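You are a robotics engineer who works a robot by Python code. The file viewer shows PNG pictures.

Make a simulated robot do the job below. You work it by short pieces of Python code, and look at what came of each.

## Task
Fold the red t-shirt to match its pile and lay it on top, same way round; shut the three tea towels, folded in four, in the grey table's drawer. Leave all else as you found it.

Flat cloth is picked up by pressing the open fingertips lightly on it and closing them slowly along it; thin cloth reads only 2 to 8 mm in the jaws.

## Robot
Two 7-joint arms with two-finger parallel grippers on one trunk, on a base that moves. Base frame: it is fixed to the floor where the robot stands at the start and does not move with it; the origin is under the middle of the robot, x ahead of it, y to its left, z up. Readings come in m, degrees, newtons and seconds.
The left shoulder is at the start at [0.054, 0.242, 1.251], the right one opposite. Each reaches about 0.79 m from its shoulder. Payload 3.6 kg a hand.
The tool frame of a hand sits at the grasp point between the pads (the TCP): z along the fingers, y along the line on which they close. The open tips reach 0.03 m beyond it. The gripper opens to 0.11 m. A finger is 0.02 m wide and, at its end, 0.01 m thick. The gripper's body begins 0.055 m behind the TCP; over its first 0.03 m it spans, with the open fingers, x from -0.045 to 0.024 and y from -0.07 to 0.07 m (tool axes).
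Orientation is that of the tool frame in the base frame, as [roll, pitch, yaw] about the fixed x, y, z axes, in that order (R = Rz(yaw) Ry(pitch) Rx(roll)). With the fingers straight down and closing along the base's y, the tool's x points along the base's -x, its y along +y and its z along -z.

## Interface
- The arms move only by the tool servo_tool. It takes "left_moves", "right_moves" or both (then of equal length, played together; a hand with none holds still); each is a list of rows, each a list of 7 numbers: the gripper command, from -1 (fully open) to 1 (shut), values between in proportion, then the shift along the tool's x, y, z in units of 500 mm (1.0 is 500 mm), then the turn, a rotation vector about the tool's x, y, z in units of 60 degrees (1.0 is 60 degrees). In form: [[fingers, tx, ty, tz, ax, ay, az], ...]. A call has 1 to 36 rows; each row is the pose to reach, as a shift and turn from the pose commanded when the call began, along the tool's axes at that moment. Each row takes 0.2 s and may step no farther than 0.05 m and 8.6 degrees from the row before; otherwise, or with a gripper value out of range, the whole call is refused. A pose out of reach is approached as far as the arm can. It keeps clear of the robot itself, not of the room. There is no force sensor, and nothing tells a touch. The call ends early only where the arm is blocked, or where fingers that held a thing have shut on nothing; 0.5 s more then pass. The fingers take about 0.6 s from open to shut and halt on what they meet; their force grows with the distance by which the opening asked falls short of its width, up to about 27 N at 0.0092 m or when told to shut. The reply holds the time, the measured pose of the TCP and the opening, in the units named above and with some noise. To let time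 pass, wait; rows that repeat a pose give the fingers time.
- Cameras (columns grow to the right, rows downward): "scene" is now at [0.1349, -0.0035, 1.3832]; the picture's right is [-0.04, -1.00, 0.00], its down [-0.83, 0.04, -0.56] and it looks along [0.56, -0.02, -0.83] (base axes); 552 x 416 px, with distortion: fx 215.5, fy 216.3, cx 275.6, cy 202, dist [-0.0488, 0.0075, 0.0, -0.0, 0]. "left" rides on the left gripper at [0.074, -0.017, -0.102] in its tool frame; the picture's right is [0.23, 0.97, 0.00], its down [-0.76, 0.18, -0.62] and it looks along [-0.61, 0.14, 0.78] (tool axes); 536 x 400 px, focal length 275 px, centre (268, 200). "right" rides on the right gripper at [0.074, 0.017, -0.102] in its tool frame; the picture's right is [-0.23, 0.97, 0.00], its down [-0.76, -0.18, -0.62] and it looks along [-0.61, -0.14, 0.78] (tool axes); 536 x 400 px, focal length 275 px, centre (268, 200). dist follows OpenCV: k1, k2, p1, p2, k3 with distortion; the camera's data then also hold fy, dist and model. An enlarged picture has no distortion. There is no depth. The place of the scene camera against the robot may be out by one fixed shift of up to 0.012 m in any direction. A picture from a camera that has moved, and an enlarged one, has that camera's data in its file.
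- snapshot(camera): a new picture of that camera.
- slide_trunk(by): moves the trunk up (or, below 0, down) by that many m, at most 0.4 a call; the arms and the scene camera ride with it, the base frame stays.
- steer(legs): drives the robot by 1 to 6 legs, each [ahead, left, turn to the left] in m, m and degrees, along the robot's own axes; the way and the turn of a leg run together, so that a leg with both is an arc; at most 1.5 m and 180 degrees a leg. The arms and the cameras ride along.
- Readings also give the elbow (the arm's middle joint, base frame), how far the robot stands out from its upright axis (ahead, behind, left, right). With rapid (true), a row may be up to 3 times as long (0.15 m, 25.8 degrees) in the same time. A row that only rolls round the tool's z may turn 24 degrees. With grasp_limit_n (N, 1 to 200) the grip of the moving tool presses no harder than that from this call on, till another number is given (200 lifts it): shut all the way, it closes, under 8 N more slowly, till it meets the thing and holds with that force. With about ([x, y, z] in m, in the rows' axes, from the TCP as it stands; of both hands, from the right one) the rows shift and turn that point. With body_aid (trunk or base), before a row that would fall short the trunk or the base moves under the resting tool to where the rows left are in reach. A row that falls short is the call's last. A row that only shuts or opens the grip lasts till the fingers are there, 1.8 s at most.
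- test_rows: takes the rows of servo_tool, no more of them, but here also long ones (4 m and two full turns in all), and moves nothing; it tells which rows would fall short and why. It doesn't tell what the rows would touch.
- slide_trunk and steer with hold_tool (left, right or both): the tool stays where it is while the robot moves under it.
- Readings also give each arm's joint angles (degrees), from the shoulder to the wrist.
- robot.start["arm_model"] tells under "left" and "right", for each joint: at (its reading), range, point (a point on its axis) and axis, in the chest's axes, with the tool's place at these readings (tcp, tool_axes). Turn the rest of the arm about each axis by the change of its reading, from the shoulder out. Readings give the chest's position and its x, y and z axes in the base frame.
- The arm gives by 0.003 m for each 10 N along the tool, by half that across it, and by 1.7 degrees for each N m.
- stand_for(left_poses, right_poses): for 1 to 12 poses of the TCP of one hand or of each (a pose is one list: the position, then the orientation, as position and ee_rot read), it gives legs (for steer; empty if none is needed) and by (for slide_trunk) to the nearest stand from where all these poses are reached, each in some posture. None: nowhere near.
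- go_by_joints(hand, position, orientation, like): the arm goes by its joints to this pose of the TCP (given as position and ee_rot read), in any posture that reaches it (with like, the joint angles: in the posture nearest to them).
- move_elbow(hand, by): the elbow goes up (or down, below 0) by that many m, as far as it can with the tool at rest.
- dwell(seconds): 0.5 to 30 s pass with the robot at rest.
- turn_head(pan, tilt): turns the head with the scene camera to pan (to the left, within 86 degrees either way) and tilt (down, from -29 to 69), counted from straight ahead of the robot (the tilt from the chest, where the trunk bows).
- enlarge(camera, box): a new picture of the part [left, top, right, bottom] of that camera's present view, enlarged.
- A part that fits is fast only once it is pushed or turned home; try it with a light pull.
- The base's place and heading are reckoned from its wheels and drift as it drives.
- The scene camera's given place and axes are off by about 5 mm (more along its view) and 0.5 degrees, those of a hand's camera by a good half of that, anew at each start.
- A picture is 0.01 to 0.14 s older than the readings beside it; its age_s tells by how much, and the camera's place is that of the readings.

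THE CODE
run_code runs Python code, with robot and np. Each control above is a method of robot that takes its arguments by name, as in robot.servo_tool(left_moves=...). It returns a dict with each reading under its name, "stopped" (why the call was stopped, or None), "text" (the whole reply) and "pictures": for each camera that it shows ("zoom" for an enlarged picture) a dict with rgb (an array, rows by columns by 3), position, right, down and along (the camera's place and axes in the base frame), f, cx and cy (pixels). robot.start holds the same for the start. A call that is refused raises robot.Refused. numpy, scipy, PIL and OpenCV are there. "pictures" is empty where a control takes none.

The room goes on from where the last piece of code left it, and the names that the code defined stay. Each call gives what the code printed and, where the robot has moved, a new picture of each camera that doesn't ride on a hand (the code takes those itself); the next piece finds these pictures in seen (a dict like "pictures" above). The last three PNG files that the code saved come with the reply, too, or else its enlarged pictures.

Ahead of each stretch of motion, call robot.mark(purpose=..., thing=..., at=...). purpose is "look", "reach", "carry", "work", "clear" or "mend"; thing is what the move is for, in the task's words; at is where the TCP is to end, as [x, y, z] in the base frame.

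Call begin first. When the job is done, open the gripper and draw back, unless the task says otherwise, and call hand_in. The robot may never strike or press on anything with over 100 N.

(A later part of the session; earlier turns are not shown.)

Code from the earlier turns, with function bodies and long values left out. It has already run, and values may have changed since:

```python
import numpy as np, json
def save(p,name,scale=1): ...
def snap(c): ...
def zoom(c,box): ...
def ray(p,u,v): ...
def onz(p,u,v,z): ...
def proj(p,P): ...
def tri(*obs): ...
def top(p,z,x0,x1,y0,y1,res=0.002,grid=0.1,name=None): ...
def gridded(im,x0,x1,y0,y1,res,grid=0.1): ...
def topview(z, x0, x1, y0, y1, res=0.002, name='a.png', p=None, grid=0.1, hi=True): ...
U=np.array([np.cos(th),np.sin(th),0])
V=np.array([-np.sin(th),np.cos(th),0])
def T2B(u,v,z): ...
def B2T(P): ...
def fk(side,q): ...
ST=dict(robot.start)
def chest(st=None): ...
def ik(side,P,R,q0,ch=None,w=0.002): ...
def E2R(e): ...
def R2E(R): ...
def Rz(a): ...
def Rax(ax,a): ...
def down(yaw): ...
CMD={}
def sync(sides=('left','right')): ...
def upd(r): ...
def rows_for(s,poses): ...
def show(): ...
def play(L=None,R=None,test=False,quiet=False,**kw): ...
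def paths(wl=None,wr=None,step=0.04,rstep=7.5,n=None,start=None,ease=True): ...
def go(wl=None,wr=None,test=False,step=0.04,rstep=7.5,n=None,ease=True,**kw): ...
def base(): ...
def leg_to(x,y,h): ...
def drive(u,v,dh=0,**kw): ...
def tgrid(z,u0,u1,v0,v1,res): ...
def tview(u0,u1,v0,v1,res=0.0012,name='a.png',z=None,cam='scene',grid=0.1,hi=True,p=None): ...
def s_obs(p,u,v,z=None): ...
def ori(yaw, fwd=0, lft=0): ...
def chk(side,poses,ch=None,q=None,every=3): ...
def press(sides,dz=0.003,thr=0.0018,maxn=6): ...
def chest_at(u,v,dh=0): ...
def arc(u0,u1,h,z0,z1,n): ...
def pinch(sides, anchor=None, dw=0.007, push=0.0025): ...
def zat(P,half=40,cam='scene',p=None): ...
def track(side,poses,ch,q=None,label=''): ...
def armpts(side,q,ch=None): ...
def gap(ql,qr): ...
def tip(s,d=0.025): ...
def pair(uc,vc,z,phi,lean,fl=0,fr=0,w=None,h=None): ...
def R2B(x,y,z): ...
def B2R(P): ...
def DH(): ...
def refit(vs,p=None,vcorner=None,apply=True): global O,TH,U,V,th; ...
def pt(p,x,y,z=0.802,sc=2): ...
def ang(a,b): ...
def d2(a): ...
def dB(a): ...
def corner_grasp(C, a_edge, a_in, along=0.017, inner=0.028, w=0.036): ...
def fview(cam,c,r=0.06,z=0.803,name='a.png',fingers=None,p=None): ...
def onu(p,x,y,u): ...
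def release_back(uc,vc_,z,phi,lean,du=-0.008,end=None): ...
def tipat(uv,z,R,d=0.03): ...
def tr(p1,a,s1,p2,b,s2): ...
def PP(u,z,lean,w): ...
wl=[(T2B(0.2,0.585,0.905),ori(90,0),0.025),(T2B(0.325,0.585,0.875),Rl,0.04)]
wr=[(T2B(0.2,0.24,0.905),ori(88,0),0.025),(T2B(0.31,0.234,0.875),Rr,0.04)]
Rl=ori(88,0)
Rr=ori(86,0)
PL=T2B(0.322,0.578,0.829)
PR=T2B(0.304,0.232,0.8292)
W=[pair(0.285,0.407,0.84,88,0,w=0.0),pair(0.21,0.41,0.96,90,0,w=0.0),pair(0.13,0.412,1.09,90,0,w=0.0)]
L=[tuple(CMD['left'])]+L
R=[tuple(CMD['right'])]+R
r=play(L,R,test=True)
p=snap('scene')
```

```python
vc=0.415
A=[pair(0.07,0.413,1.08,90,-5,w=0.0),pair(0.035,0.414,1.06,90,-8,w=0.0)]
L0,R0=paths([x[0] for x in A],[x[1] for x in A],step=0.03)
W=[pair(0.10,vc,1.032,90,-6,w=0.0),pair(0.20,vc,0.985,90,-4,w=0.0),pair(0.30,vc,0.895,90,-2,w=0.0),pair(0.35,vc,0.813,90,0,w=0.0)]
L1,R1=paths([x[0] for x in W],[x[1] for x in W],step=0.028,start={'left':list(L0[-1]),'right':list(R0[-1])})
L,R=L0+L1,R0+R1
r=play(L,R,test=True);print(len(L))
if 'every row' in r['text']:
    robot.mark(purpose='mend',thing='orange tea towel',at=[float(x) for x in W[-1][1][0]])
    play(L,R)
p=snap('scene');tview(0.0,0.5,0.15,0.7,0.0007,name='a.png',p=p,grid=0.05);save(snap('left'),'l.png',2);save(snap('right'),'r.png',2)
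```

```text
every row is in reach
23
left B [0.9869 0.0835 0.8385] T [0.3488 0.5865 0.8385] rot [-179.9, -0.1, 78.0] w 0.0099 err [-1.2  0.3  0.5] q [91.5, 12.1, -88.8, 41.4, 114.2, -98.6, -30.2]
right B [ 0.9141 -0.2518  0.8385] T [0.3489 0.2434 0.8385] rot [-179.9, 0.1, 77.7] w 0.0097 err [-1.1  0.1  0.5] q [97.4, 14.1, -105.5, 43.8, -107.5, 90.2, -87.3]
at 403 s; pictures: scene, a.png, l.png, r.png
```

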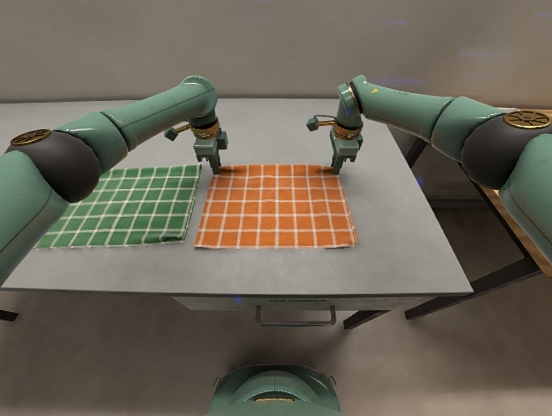

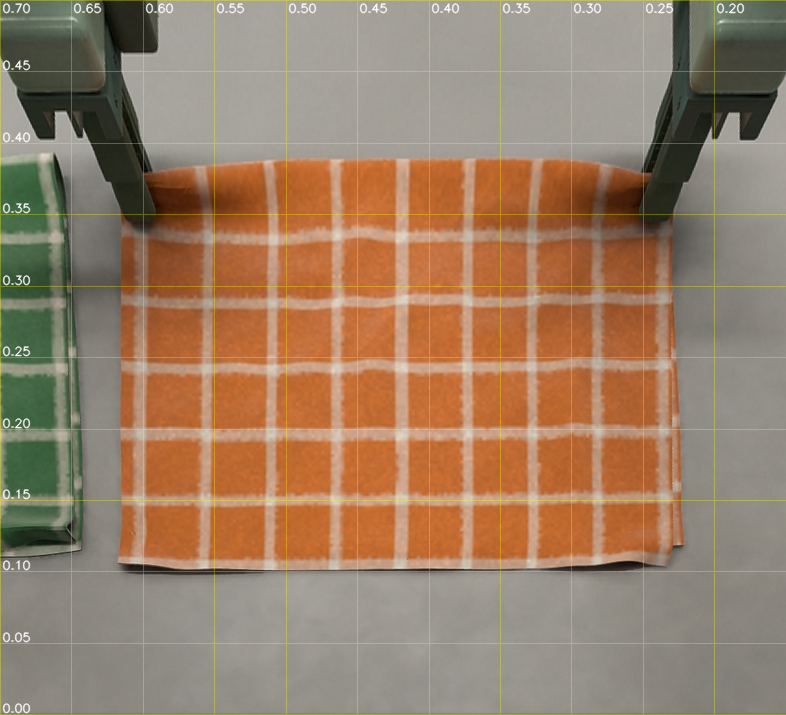

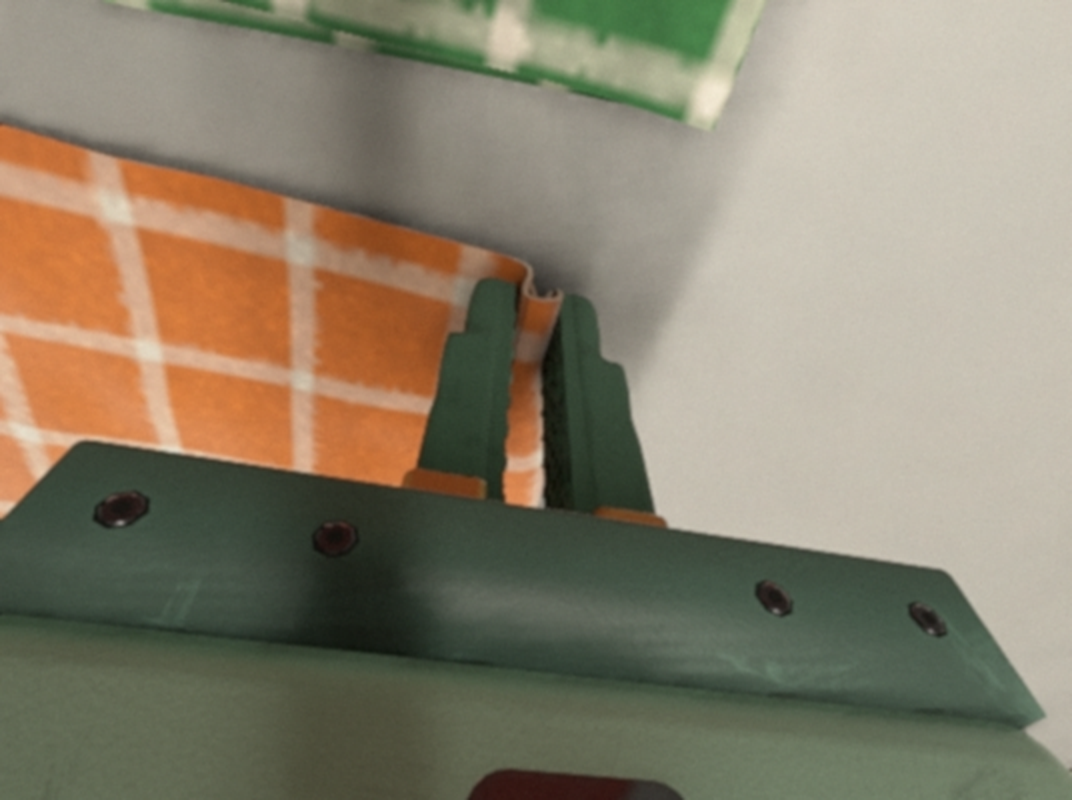

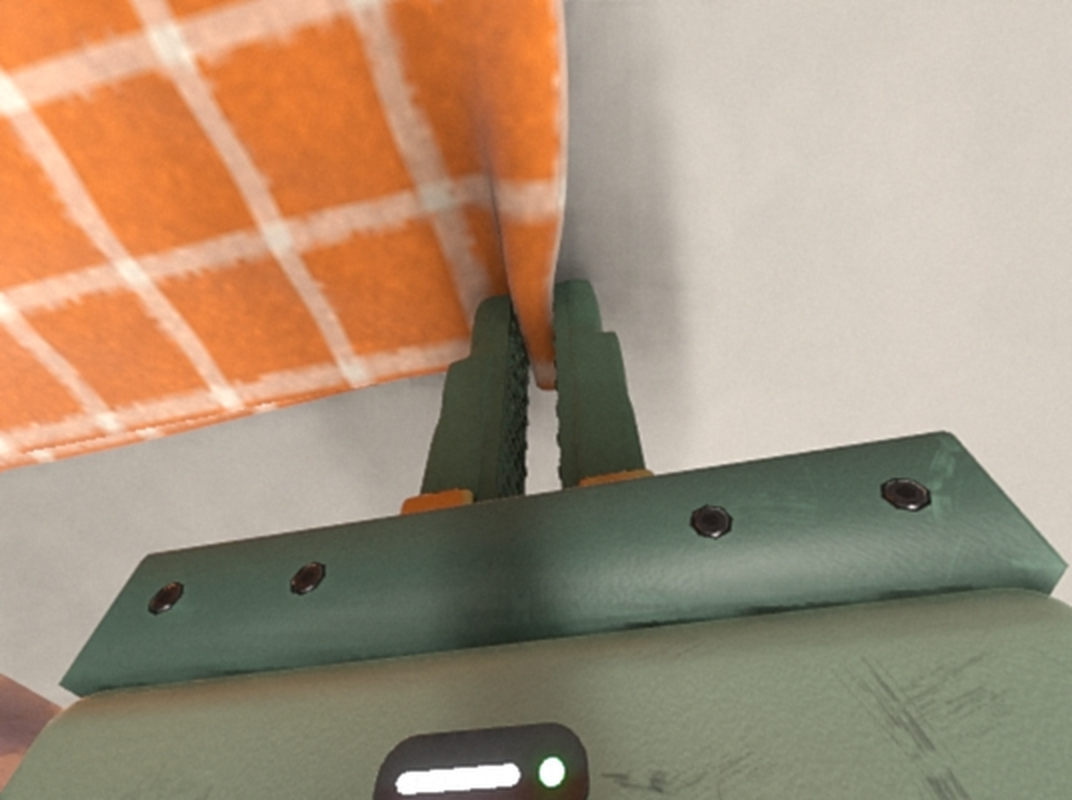

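```python
def rel(s):
    p,R,_=CMD[s]
    return [(p+[0,0,-0.003],R,0.0),(p+0.006*U+[0,0,-0.003],R,0.024),(p+0.011*U+[0,0,-0.002],R,0.034),(p+0.012*U+[0,0,0.012],R,0.036),(p+0.008*U+[0,0,0.04],R,0.038)]
L0,R0=rel('left'),rel('right')
L1,R1=paths([(T2B(0.16,0.62,0.97),ori(90,0),0.04)],[(T2B(0.14,0.22,0.97),ori(90,0),0.05)],start={'left':list(L0[-1]),'right':list(R0[-1])})
L,R=L0+L1,R0+R1
r=play(L,R,test=True)
if 'every row' in r['text']:
    robot.mark(purpose='clear',thing='orange tea towel',at=[float(x) for x in R[-1][0]])
    play(L,R)
p=snap('scene');tview(0.0,0.5,0.15,0.7,0.0007,name='a.png',p=p,grid=0.05)
zh=zoom('scene',[240,285,350,340]);save(zh,'z.png',2)
pl=snap('left');save(pl,'l.png',2)
```

```text
every row is in reach
left B [0.8086 0.1569 0.9703] T [0.1589 0.6203 0.9703] rot [180.0, 0.0, 78.0] w 0.0382 err [-1.   0.5  0.3] q [109.4, 46.7, -93.4, 112.6, 131.0, -109.5, 11.1]
right B [ 0.704  -0.2305  0.9701] T [0.1391 0.2195 0.9701] rot [-179.9, -0.1, 77.7] w 0.0503 err [-1.  -0.3  0.1] q [118.2, 48.6, -103.5, 117.8, -112.1, 101.2, -53.7]
at 406 s; pictures: scene, a.png, z.png, l.png
```

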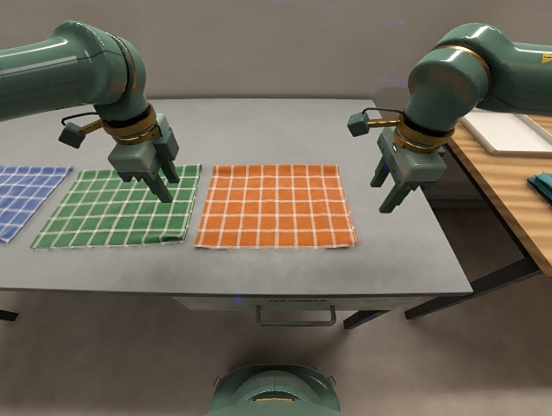

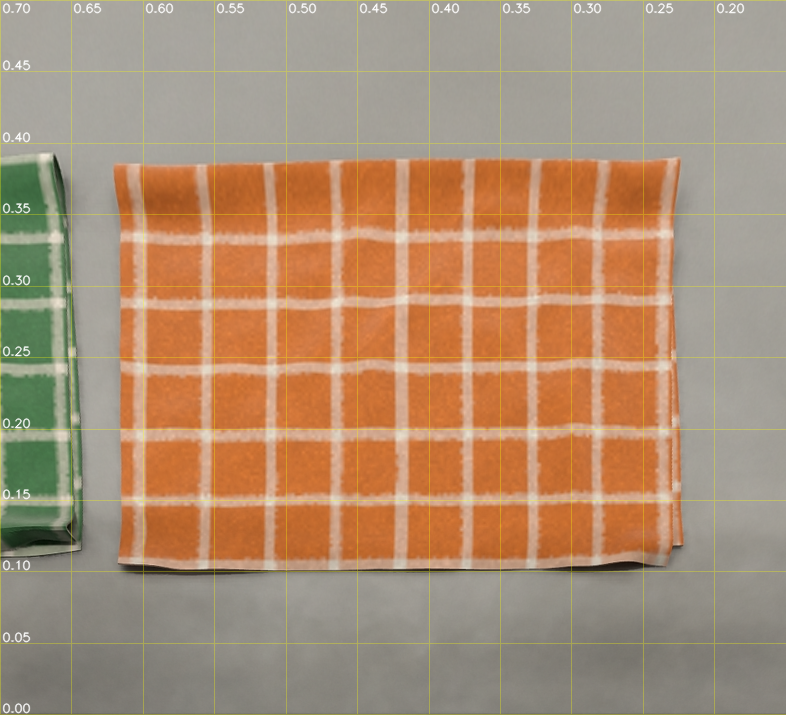

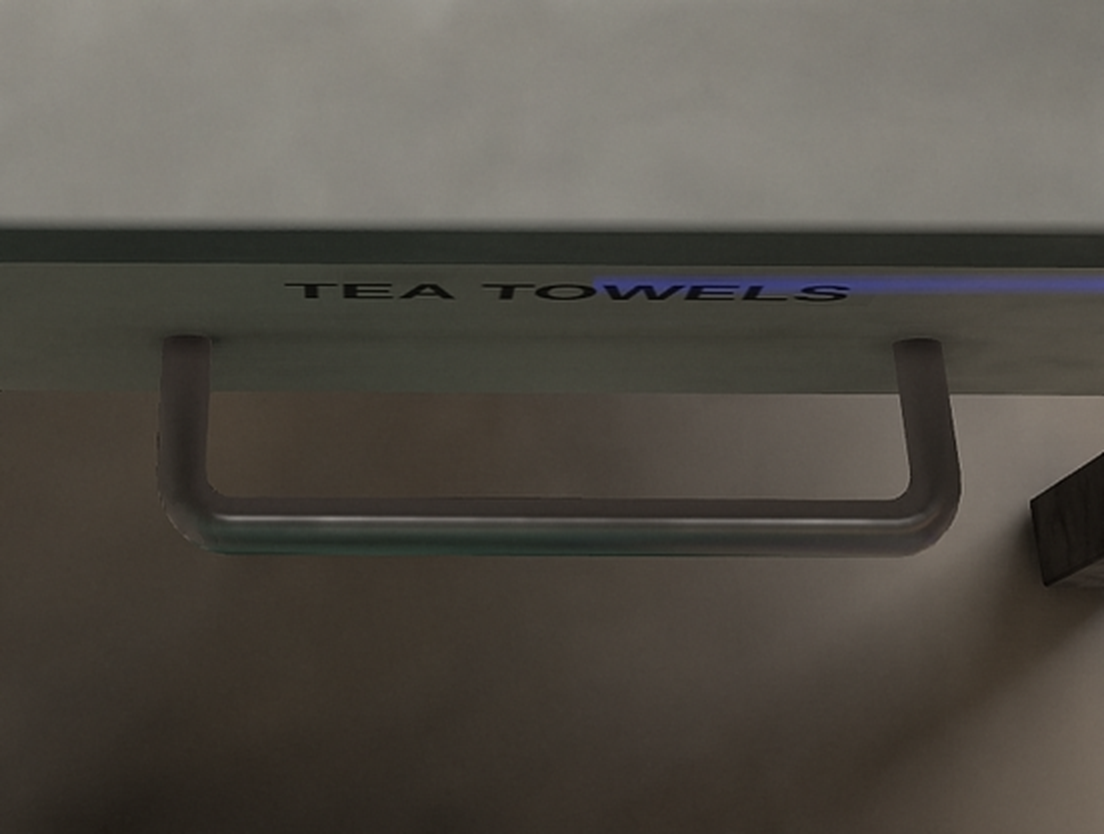

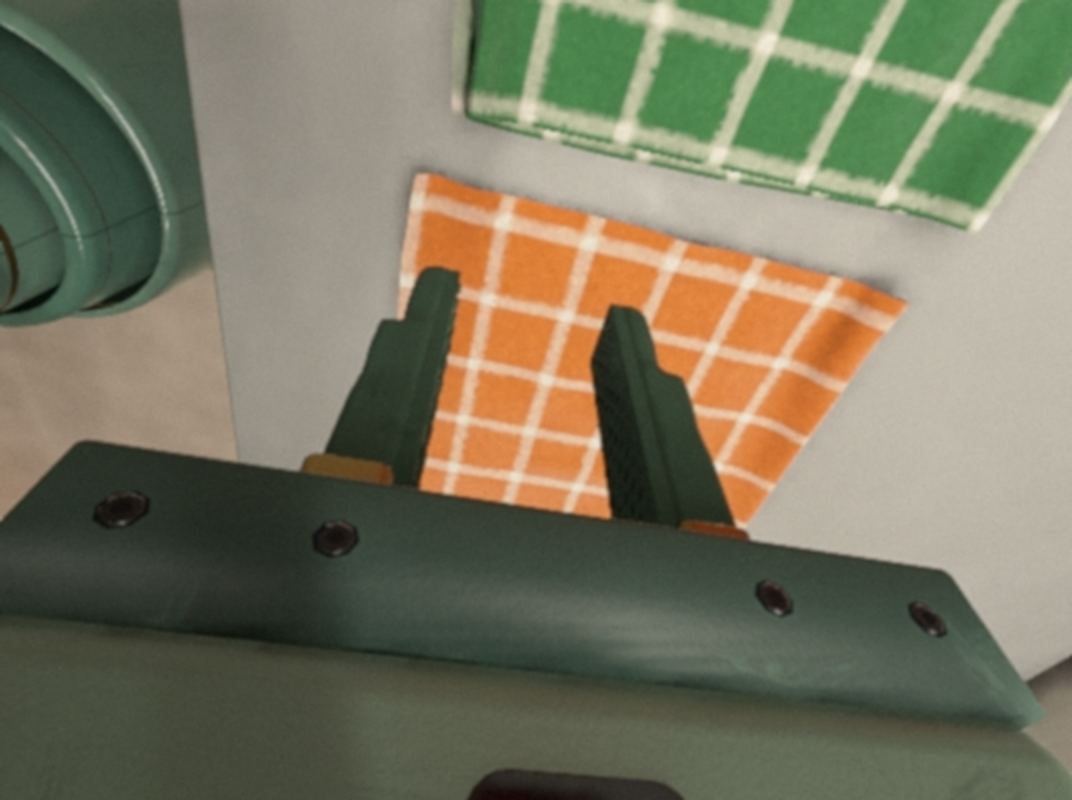

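```python
a=onu(zh,186/2,348/2,0.0);b=onu(zh,918/2,352/2,0.0);print('posts',a.round(3),b.round(3))
zb=(a[2]+b[2])/2
print('bar',B2T(onz(zh,550/2,527/2,zb)).round(3),'edge',onu(zh,275,231/2,0).round(3),onu(zh,275,265/2,0).round(3),'bottom',onu(zh,275,393/2,0).round(3))
ch=chest_at(-0.23,0.89,-55)
for yaw in(90,-90):
    R_=ori(yaw,45)
    print('yaw',yaw)
    q=track('right',[(T2B(-0.13,0.39,0.9),ori(35+(yaw-35)*0.5,20)),(T2B(-0.1,0.375,0.76),R_),(T2B(-0.05,0.375,0.705),R_),(T2B(-0.25,0.375,0.705),R_),(T2B(-0.45,0.375,0.705),R_),(T2B(-0.55,0.375,0.705),R_)],ch)
print('pick orange')
for yl,yr in((0,0),(-180,0),(-180,-180)):
    ql=track('left',[(T2B(0.2,0.55,0.95),ori(35+(yl-35)/2,5)),(T2B(0.345,0.417,0.83),ori(yl,12))],ch)
    qr=track('right',[(T2B(0.0,0.4,0.95),ori(35+(yr-35)/2,5)),(T2B(0.135,0.417,0.83),ori(yr,0))],ch);print(gap(ql,qr))
    ch2=chest_at(-0.23,0.89,-90)
    ql=track('left',[(T2B(-0.1,0.25,0.9),ori(yl,12)),(T2B(-0.1,0.45,0.68),ori(yl,12))],ch2,ql)
    qr=track('right',[(T2B(-0.31,0.25,0.9),ori(yr,0)),(T2B(-0.31,0.45,0.68),ori(yr,0))],ch2,qr);print(gap(ql,qr))
```

```text
posts [-0.     0.464  0.685] [0.    0.28  0.684]
bar [-0.039  0.375  0.684] edge [-0.     0.381  0.794] [0.    0.379 0.766] bottom [-0.     0.369  0.634]
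yaw 90
 right [-0.13  0.39  0.9 ] [ 105.   59. -104.  123. -117.   70.  -72.] 0.0 0.0
 right [-0.1    0.375  0.76 ] [  80.   57. -108.  107. -128.   18.  -84.] 0.0 0.0
 right [-0.05   0.375  0.705] [  73.   45. -105.   93. -129.   15.  -82.] 0.0 0.0
 right [-0.25   0.375  0.705] [  35.   74.  -70.  104.  -71.   17. -161.] 0.0 0.0
 right [-0.45   0.375  0.705] [ 109.  105. -146.  109.  -75.   27. -171.] 0.0248 14.8
 right [-0.55   0.375  0.705] [ 116.  118. -145.  103.  -90.   40. -171.] 0.0362 23.6
yaw -90
 right [-0.13  0.39  0.9 ] [  96.   60.  -93.  123. -121.   77.   15.] 0.0 0.0
 right [-0.1    0.375  0.76 ] [  54.   58.  -74.  107. -124.   33.   72.] 0.0 0.0
 right [-0.05   0.375  0.705] [  53.   45.  -76.   93. -124.   30.   71.] 0.0 0.0
 right [-0.25   0.375  0.705] [ 24.  72. -57. 104. -79.  21.  23.] 0.0 0.0
 right [-0.45   0.375  0.705] [ 15.  91. -70.  91.  -2.  42. -67.] 0.0 0.0
 right [-0.55   0.375  0.705] [ 10.  90. -75.  73.  -1.  64. -82.] 0.0 0.0
pick orange
 left [0.2  0.55 0.95] [ 105.   35.  -92.  100.  125. -112.   -6.] 0.0 0.0
 left [0.345 0.417 0.83 ] [ 92.  -1. -98.  11. 109. -87. -84.] 0.0061 1.6
 right [0.   0.4  0.95] [ 109.   27.  -98.   94. -114.   96.  -35.] 0.0 0.0
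 right [0.135 0.417 0.83 ] [  94.   -8. -101.   42. -115.   93.  -32.] 0.0 0.0
(np.float64(0.151), np.int64(20), np.int64(23))
 left [-0.1   0.25  0.9 ] [ 107.    7. -113.   51.  131. -102.  -16.] 0.0 0.0
 left [-0.1   0.45  0.68] [  87.   19. -122.   92.   93.  -80.   17.] 0.0 0.0
 right [-0.31  0.25  0.9 ] [ 103.    6. -103.   49. -110.   97.  -78.] 0.0 0.0
 right [-0.31  0.45  0.68] [  76.   21. -106.   91. -139.   80.  -34.] 0.0 0.0
(np.float64(0.171), np.int64(23), np.int64(25))
 left [0.2  0.55 0.95] [  91.   33.  -73.  100.  126. -132.  -86.] 0.0 0.0
 left [0.345 0.417 0.83 ] [  74.   13.  -55.   71.  107. -163. -171.] 0.1259 26.3
 right [0.   0.4  0.95] [ 109.   27.  -98.   94. -114.   96.  -35.] 0.0 0.0
 right [0.135 0.417 0.83 ] [  94.   -8. -101.   42. -115.   93.  -32.] 0.0 0.0
(np.float64(0.086), np.int64(23), np.int64(23))
 left [-0.1   0.25  0.9 ] [  74.   -2.  -32.   56.   91. -163. -171.] 0.0114 1.0
 left [-0.1   0.45  0.68] [  39.   17.  -54.   92.   72. -132. -171.] 0.0 0.0
 right [-0.31  0.25  0.9 ] [ 103.    6. -103.   49. -110.   97.  -78.] 0.0 0.0
 right [-0.31  0.45  0.68] [  76.   21. -106.   91. -139.   80.  -34.] 0.0 0.0
(np.float64(0.171), np.int64(23), np.int64(25))
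 left [0.2  0.55 0.95] [  91.   33.  -73.  100.  126. -132.  -86.] 0.0 0.0
 left [0.345 0.417 0.83 ] [  74.   13.  -55.   71.  107. -163. -171.] 0.1259 26.3
 right [0.   0.4  0.95] [ 100.   27.  -86.   94. -126.  107.   50.] 0.0 0.0
 right [0.135 0.417 0.83 ] [  85.   -8.  -79.   42. -143.  105.  141.] 0.0 0.0
(np.float64(0.086), np.int64(23), np.int64(23))
 left [-0.1   0.25  0.9 ] [  74.   -2.  -32.   56.   91. -163. -171.] 0.0114 1.0
 left [-0.1   0.45  0.68] [  39.   17.  -54.   92.   72. -132. -171.] 0.0 0.0
 right [-0.31  0.25  0.9 ] [  95.    6.  -83.   48. -134.  110.   96.] 0.0 0.0
 right [-0.31  0.45  0.68] [  62.   23.  -87.   91. -155.   95.  132.] 0.0 0.0
(np.float64(0.171), np.int64(23), np.int64(25))
at 406 s; pictures: none, as the robot has not moved
```

```python
robot.mark(purpose='reach',thing="grey table's drawer",at=[float(x) for x in T2B(-0.05,0.375,0.70)])
drive(-0.235,0.89,-55)
p=snap('scene');save(p,'s.png',2)
refit([0.03,0.08,0.15,0.2,0.25,0.3,0.35,0.4,0.45,0.5,0.55,0.6,0.65,0.7,0.75,0.8,0.85,0.9],p,apply=False)
tview(-0.3,0.5,-0.1,1.1,0.0012,name='a.png',p=p);show()
```

```text
leg [ -0.15    0.47  -55.379] stopped None base T [-0.231  0.901  0.   ] dh -55.5
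edge fit: u0 -0.0030, turn -0.53 deg, n 18/18, res 0.0004
left B [0.8455 0.1485 0.97  ] T [0.1968 0.62   0.97  ] rot [180.0, 0.0, 22.2] w 0.0382 err [0. 0. 0.] q [109.4, 46.6, -93.4, 112.5, 131.0, -109.4, 11.1]
right B [0.4667 0.0175 0.9698] T [-0.1455  0.4114  0.9698] rot [-179.9, -0.1, 21.9] w 0.0503 err [0. 0. 0.] q [118.1, 48.5, -103.5, 117.7, -112.1, 101.2, -53.7]
at 410 s; pictures: scene, s.png, a.png
```

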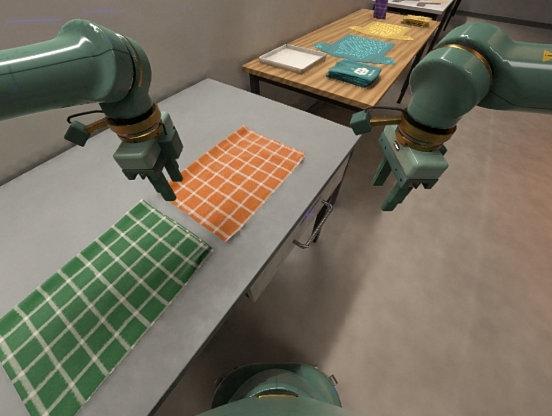

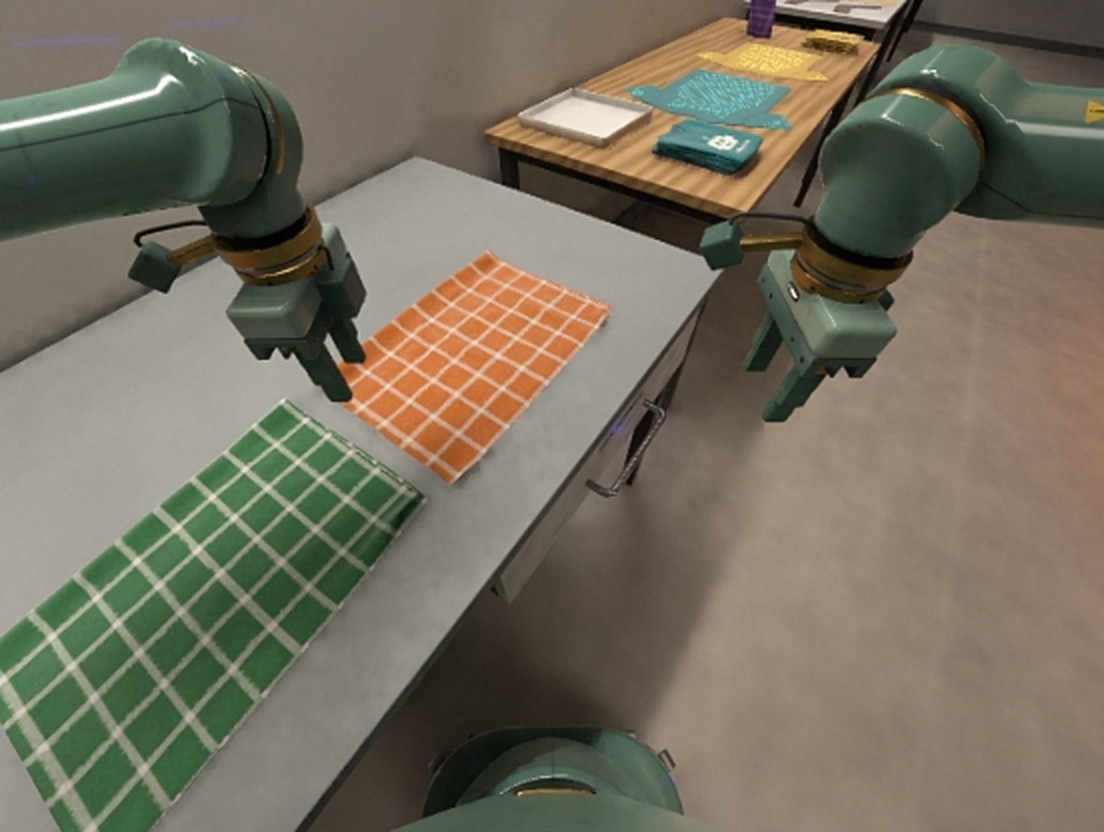

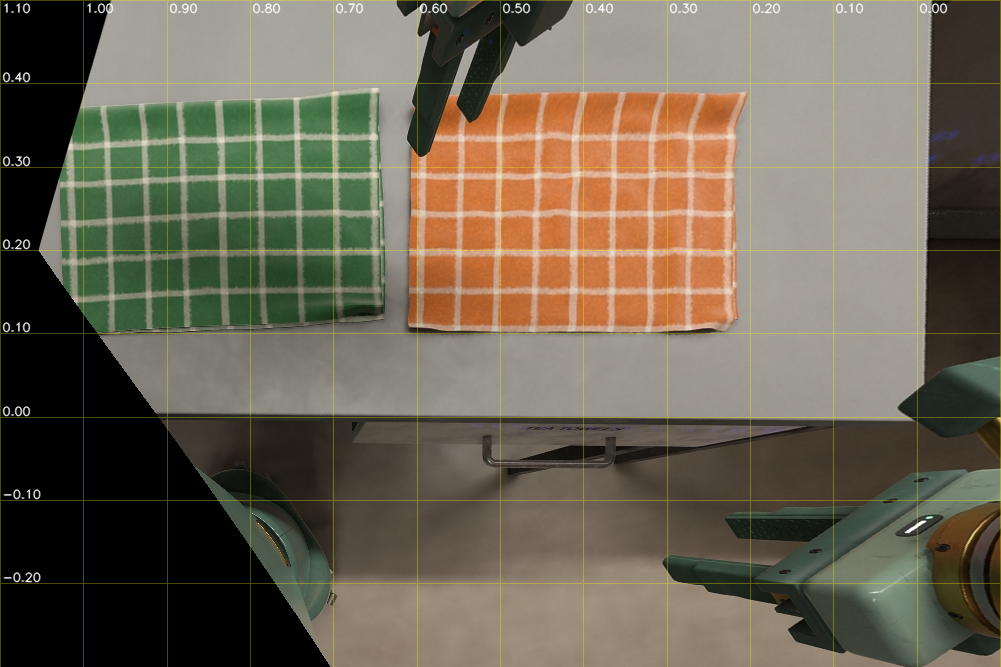

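```python
def rayT(p,x,y):
    o,d=ray(p,x,y);return B2T(o),np.array([d@U,d@V,d[2]])
def triT(*rs):
    A=np.zeros((3,3));b=np.zeros(3)
    for o,d in rs: M=np.eye(3)-np.outer(d,d);A+=M;b+=M@o
    X=np.linalg.solve(A,b);return X.round(4),[round(float(np.linalg.norm(np.cross(X-o,d))),4) for o,d in rs]
old={'pl':rayT(zh,186/2,348/2),'pr':rayT(zh,918/2,352/2),'bar':rayT(zh,550/2,527/2)}
refit([0.03,0.08,0.15,0.2,0.25,0.3,0.35,0.4,0.45,0.5,0.55,0.6,0.65,0.7,0.75,0.8,0.85,0.9],p,vcorner=-0.008)
zh2=zoom('scene',[275,190,355,255]);save(zh2,'z.png',2)
z3=zoom('scene',[225,255,305,315]);save(z3,'z3.png',2)
print(B2T([base()[0],base()[1],0]),DH())
```

```text
edge fit: u0 -0.0030, turn -0.53 deg, n 18/18, res 0.0004
[-0.23665219  0.90650626  0.        ] -54.991452069795216
at 410 s; pictures: z.png, z3.png
```

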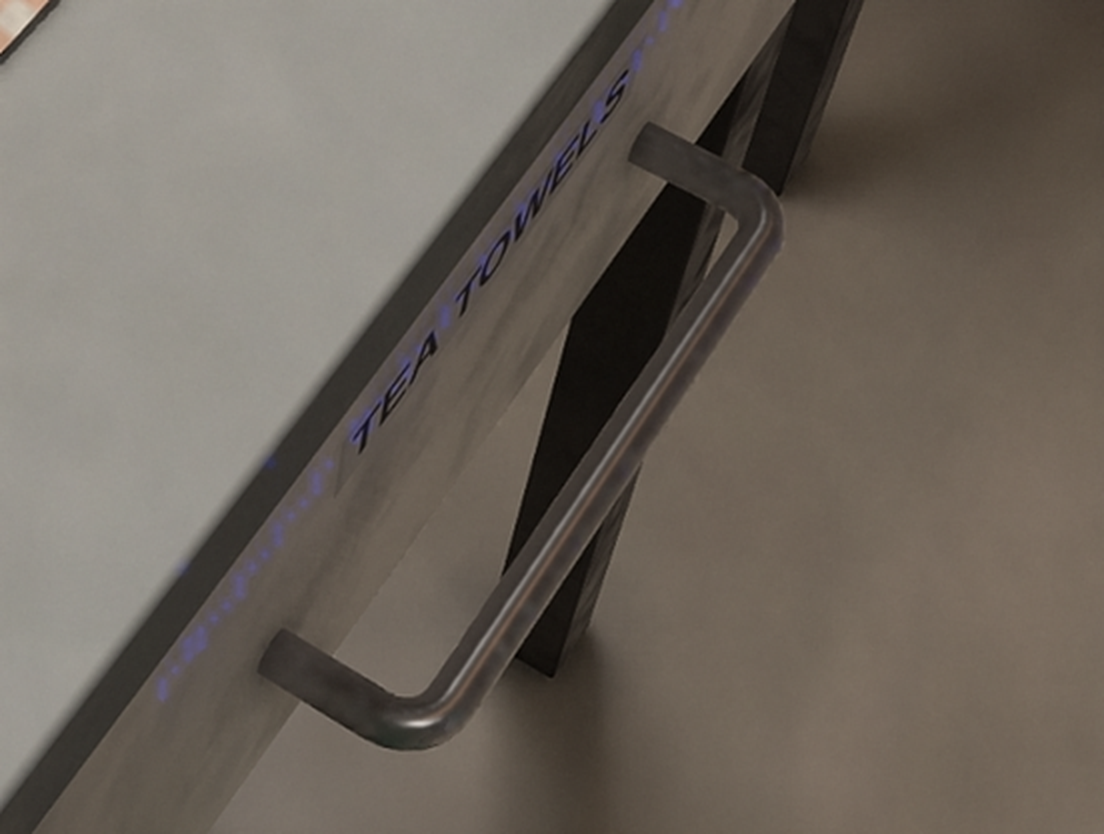

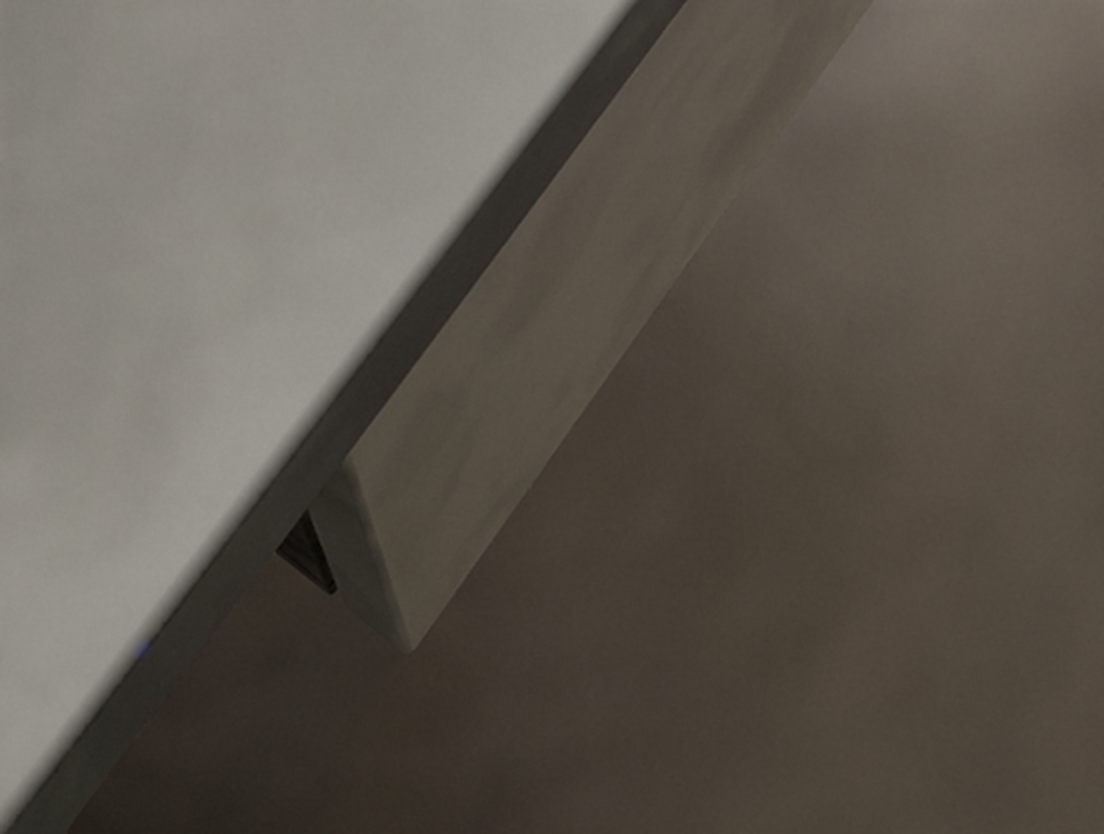

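```python
print('post L',triT(old['pl'],rayT(zh2,272/2,650/2)),'post R',triT(old['pr'],rayT(zh2,640/2,142/2)))
for z_ in(0.685,0.695,0.705): print(z_,B2T(onz(zh2,600/2,470/2,z_)).round(4), (lambda o,d:(o+d*(z_-o[2])/d[2]).round(4))(*old['bar']))
print('front corner',onu(z3,410/2,652/2,0).round(3),onu(z3,348/2,458/2,0).round(3))
RH=ori(-90,45)
Hb=np.array([-0.042,0.372,0.695])
Pg=T2B(*Hb)-0.006*RH[:,2]
wr=[(T2B(-0.17,0.38,0.88),ori(-30,22),0.05),(Pg-0.075*RH[:,2],RH,0.045)]
_,R=paths(None,wr);r=play(None,R,test=True)
_,R2=paths(None,[(Pg,RH,0.045),(Pg-0.45*U,RH,0.045)],start={'right':list(R[-1])});r=play(None,R+R2,test=True)
q=chk('right',R+R2)
```

```text
post L (array([0.0018, 0.465 , 0.6781]), [0.0004, 0.0004]) post R (array([0.0013, 0.2788, 0.6788]), [0.0002, 0.0002])
0.685 [-0.0392  0.3808  0.685 ] [-0.0392  0.3749  0.685 ]
0.695 [-0.0408  0.3871  0.695 ] [-0.0406  0.3757  0.695 ]
0.705 [-0.0423  0.3934  0.705 ] [-0.0421  0.3765  0.705 ]
front corner [-0.     0.663  0.632] [-0.     0.663  0.763]
every row is in reach
every row is in reach
right 0 [-0.15  0.42  0.97] [ 117.   50. -103.  118. -112.  100.  -52.] 0.0 0.0
right 3 [-0.16  0.4   0.94] [ 111.   57. -101.  119. -112.   93.  -36.] 0.0 0.0
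right 6 [-0.17  0.39  0.92] [ 104.   63.  -98.  120. -113.   83.  -15.] 0.0 0.0
right 9 [-0.17  0.38  0.88] [  95.   67.  -96.  121. -117.   70.    8.] 0.0 0.0
right 12 [-0.16  0.37  0.85] [  86.   67.  -94.  116. -112.   56.   26.] 0.0 0.0
right 15 [-0.14  0.37  0.8 ] [  75.   63.  -91.  110. -110.   41.   45.] 0.0 0.0
right 18 [-0.1   0.37  0.76] [  65.   57.  -86.  103. -114.   29.   68.] 0.0 0.0
right 21 [-0.08  0.37  0.73] [  62.   50.  -85.   95. -116.   26.   71.] 0.0 0.0
right 24 [-0.05  0.37  0.7 ] [  61.   43.  -86.   87. -114.   24.   69.] 0.0 0.0
right 27 [-0.06  0.37  0.7 ] [  61.   45.  -86.   88. -113.   23.   68.] 0.0 0.0
right 30 [-0.08  0.37  0.7 ] [  60.   49.  -87.   91. -111.   22.   66.] 0.0 0.0
right 33 [-0.13  0.37  0.7 ] [  58.   56.  -87.   95. -104.   19.   59.] 0.0 0.0
right 36 [-0.2   0.37  0.7 ] [ 50.  66. -82.  99. -83.  17.  35.] 0.0 0.0
right 39 [-0.3   0.37  0.7 ] [ 25.  77. -61.  99. -49.  23.  -8.] 0.0 0.0
right 42 [-0.44  0.37  0.7 ] [  3.  87. -53.  88. -11.  40. -57.] 0.0 0.0
right 44 [-0.5   0.37  0.7 ] [ -0.  88. -55.  80.  -7.  52. -69.] 0.0 0.0
at 410 s; pictures: scene
```

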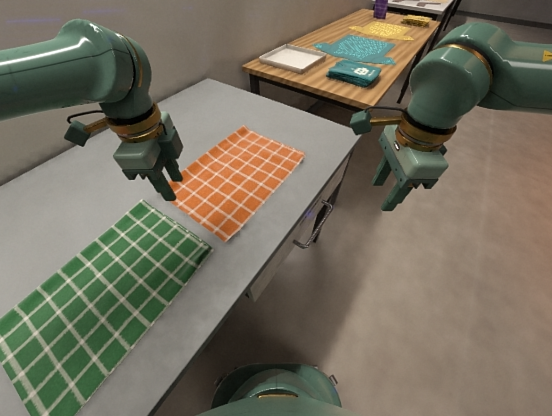

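```python
Hb=np.array([-0.040,0.372,0.685])
Pg=T2B(*Hb)-0.006*RH[:,2]
wr=[(T2B(-0.17,0.38,0.87),ori(-30,22),0.05),(Pg-0.07*RH[:,2],RH,0.045)]
robot.mark(purpose='reach',thing="grey table's drawer",at=[float(x) for x in Pg])
go(None,wr)
pr=snap('right');save(pr,'r.png',2)
```

```text
left B [0.8454 0.1493 0.9703] T [0.1936 0.6305 0.9703] rot [180.0, 0.0, 22.2] w 0.0382 err [-0.1  0.8  0.3] q [109.4, 46.6, -93.4, 112.5, 131.0, -109.5, 11.1]
right B [ 0.5084 -0.0383  0.7391] T [-0.0934  0.3729  0.7391] rot [-134.9, 0.2, -102.6] w 0.0445 err [0.5 0.8 0.4] q [61.9, 54.2, -85.0, 98.9, -114.5, 26.2, 69.6]
at 414 s; pictures: scene, r.png
```

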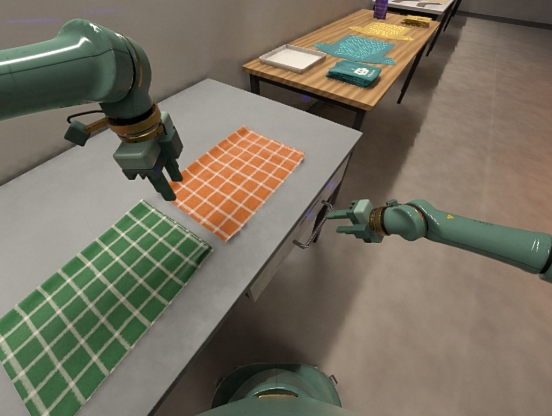

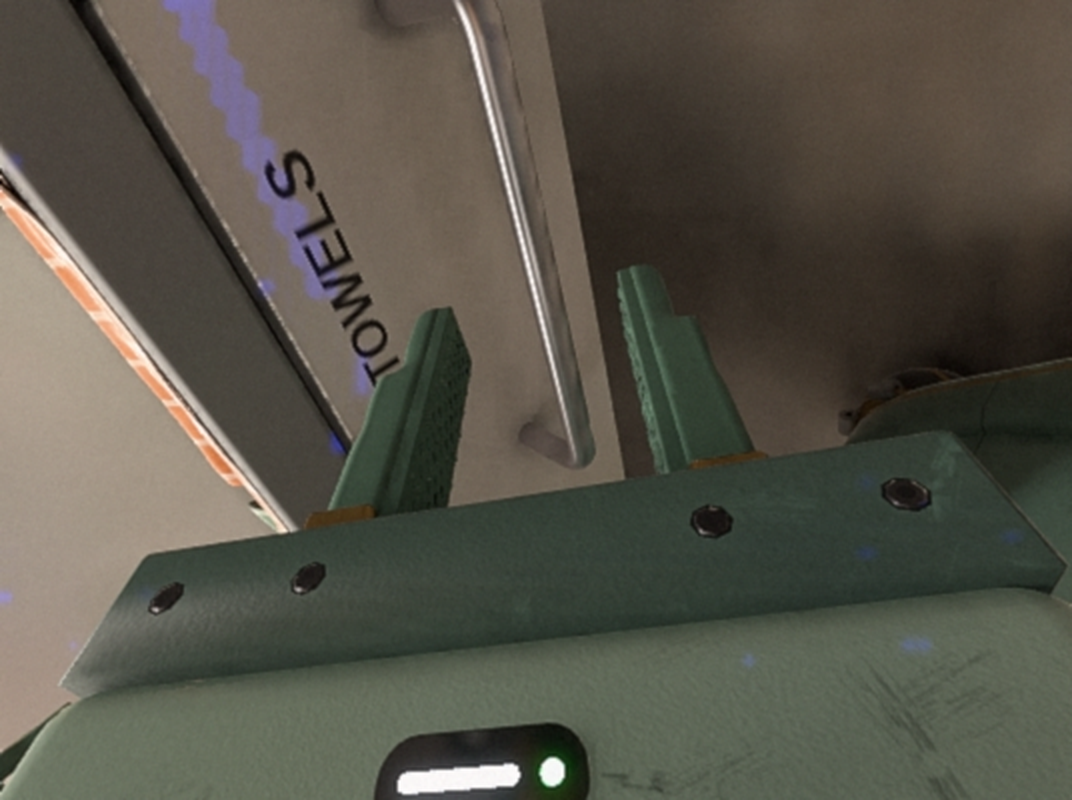

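```python
def line_uz(o,d): n=np.array([-d[2],d[0]]);n/=np.linalg.norm(n);return n,n@o[[0,2]]
ls=[line_uz(*rayT(pr,495/2,100/2)),line_uz(*rayT(pr,560/2,350/2)),line_uz(*rayT(zh2,600/2,470/2)),line_uz(*old['bar'])]
X=np.linalg.lstsq(np.array([l[0] for l in ls]),np.array([l[1] for l in ls]),rcond=None)[0];print(X,[round(l[0]@X-l[1],4) for l in ls])
print('post L',triT(rayT(pr,528/2,434/2),rayT(zh2,272/2,650/2)))
assert abs(X[0]+0.04)<0.01 and abs(X[1]-0.688)<0.015
Hb=np.array([X[0],0.372,X[1]])
Pg=T2B(*Hb)-0.008*RH[:,2]
_,R=paths(None,[(Pg,RH,0.034)],step=0.02)
play(None,R)
pr=snap('right');save(pr,'r.png',2)
```

```text
[-0.03947319  0.6867702 ] [np.float64(-0.0005), np.float64(0.0005), np.float64(-0.0), np.float64(-0.0)]
post L (array([-0.0031,  0.4733,  0.6915]), [0.0027, 0.0027])
left B [0.8456 0.1491 0.9701] T [0.1939 0.6304 0.9701] rot [180.0, 0.0, 22.2] w 0.0382 err [0.1 0.6 0.1] q [109.4, 46.6, -93.4, 112.5, 131.0, -109.4, 11.1]
right B [ 0.5559 -0.0493  0.6925] T [-0.0446  0.3727  0.6925] rot [-134.9, 0.3, -102.9] w 0.0334 err [0.6 0.6 0.1] q [59.8, 42.2, -85.0, 85.2, -113.0, 23.8, 66.8]
at 416 s; pictures: scene, r.png
```

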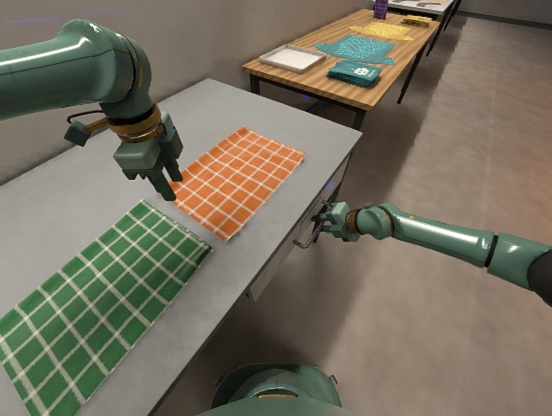

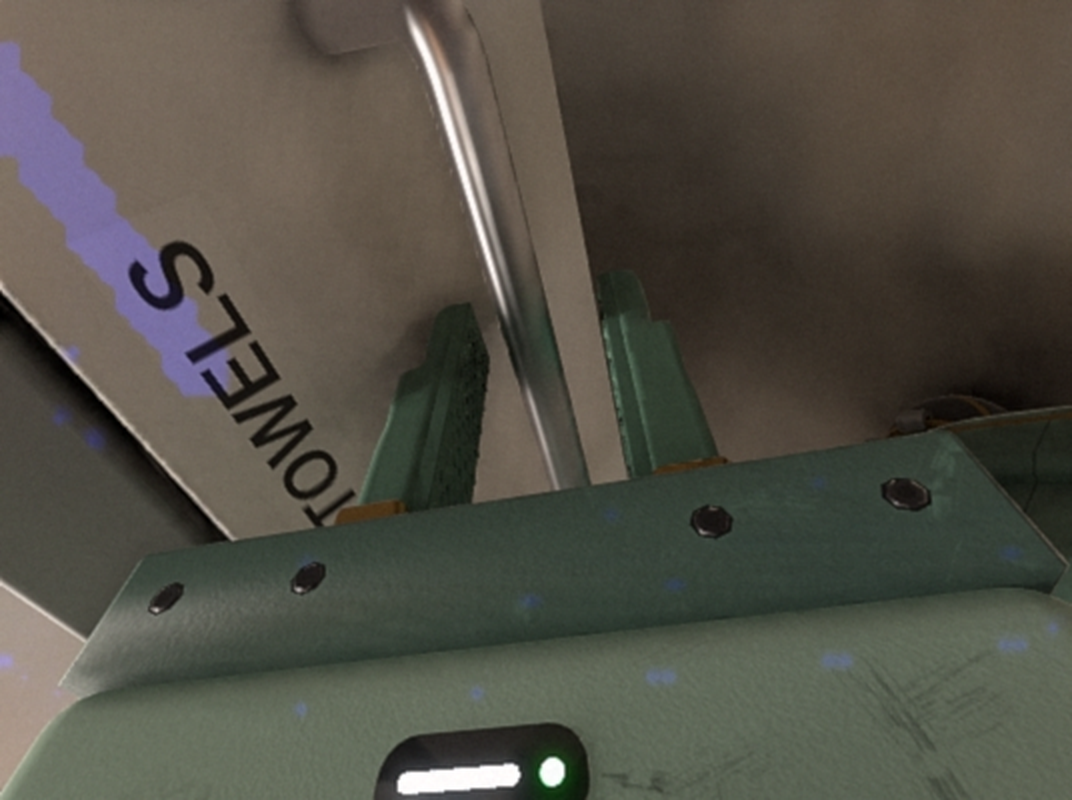

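```python
robot.mark(purpose='work',thing="grey table's drawer",at=[float(x) for x in Pg-0.2*U])
play(None,[(Pg,RH,0.016),(Pg,RH,0.0),(Pg,RH,0.0)])
if ST['right_width']>0.007:
    go(None,[(Pg-0.20*U,RH,0.0)],step=0.022)
p=snap('scene');save(p,'s.png',2);save(snap('right'),'r.png',2)
```

```text
left B [0.8457 0.149  0.97  ] T [0.194  0.6303 0.97  ] rot [180.0, 0.0, 22.2] w 0.0382 err [0.2 0.5 0. ] q [109.4, 46.6, -93.4, 112.5, 131.0, -109.4, 11.1]
right B [ 0.5564 -0.05    0.6933] T [-0.044   0.3721  0.6933] rot [-134.9, 0.2, -102.9] w 0.0118 err [ 1.1 -0.1  0.9] q [59.9, 42.3, -85.0, 85.2, -113.1, 24.0, 66.9]
left B [0.8458 0.1497 0.9701] T [0.1939 0.631  0.9701] rot [180.0, 0.1, 22.2] w 0.0382 err [0.3 1.2 0.1] q [109.4, 46.6, -93.4, 112.5, 131.0, -109.4, 11.1]
right B [ 0.3623 -0.0038  0.6938] T [-0.2435  0.3741  0.6938] rot [-134.6, 0.5, -102.9] w 0.0118 err [2.1 1.7 1.4] q [39.1, 70.3, -72.9, 98.7, -66.0, 18.9, 14.0]
at 420 s; pictures: scene, s.png, r.png
```

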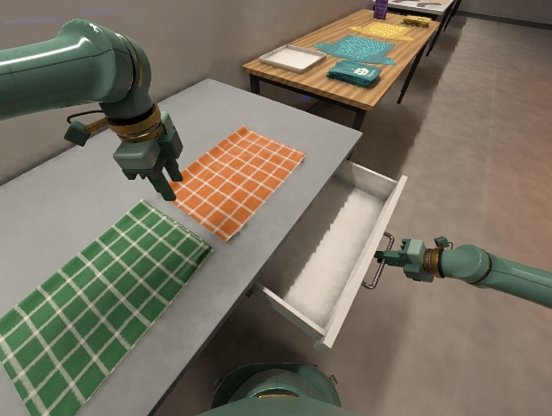

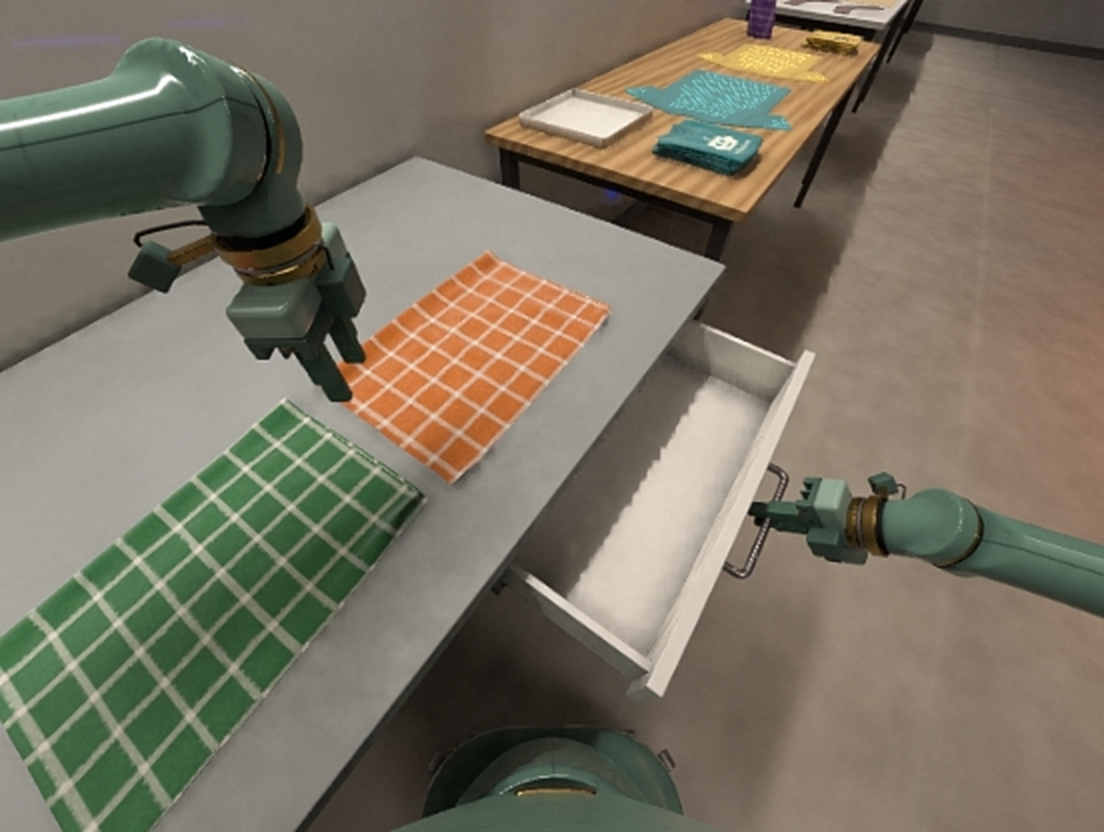

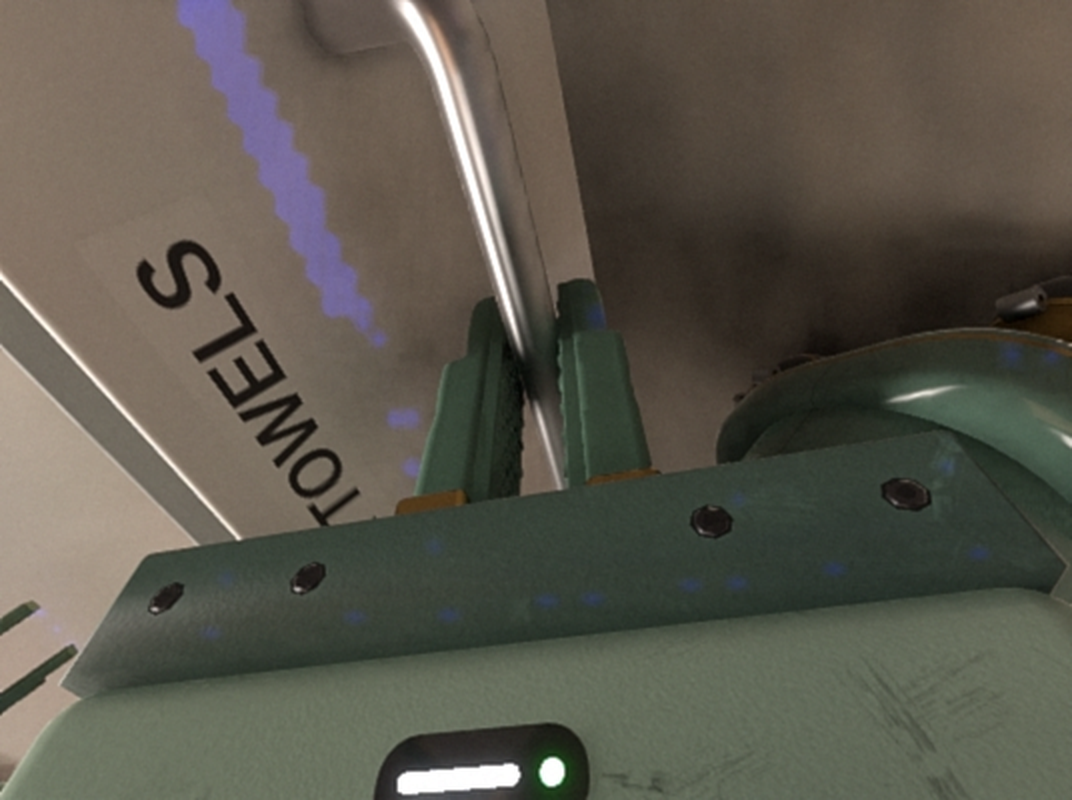

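```python
robot.mark(purpose='work',thing="grey table's drawer",at=[float(x) for x in Pg-0.38*U])
for d in(0.26,0.30,0.34,0.38,0.41):
    r=go(None,[(Pg-d*U,RH,0.0)],step=0.014,ease=False,grasp_limit_n=14,quiet=True)
    e=(np.array(ST['right_position'])-CMD['right'][0]);print(d,np.round([e@U,e@V,e[2]],4),ST['right_width'],r['stopped'])
    if r['stopped'] or e@U>0.0035 or abs(ST['right_width']-0.012)>0.003: break
    p=snap('scene')
p=snap('scene');save(p,'s.png',2);save(snap('right'),'r.png',2);show()
```

```text
0.26 [0.0013 0.0024 0.0016] 0.012 None
0.3 [0.0014 0.0027 0.0019] 0.012 None
0.34 [0.0017 0.0025 0.0019] 0.012 None
0.38 [0.0116 0.002  0.0027] 0.012 None
left B [0.848 0.15  0.97 ] T [0.196  0.6318 0.97  ] rot [-180.0, 0.1, 22.3] w 0.0382 err [2.5 1.5 0. ] q [109.4, 46.6, -93.4, 112.5, 131.0, -109.5, 11.1]
right B [0.1965 0.0337 0.6951] T [-0.4135  0.374   0.6951] rot [-134.1, 0.2, -102.8] w 0.012 err [11.8 -0.7  2.7] q [-1.0, 84.3, -45.3, 89.6, -16.0, 37.8, -51.5]
at 424 s; pictures: scene, s.png, r.png
```

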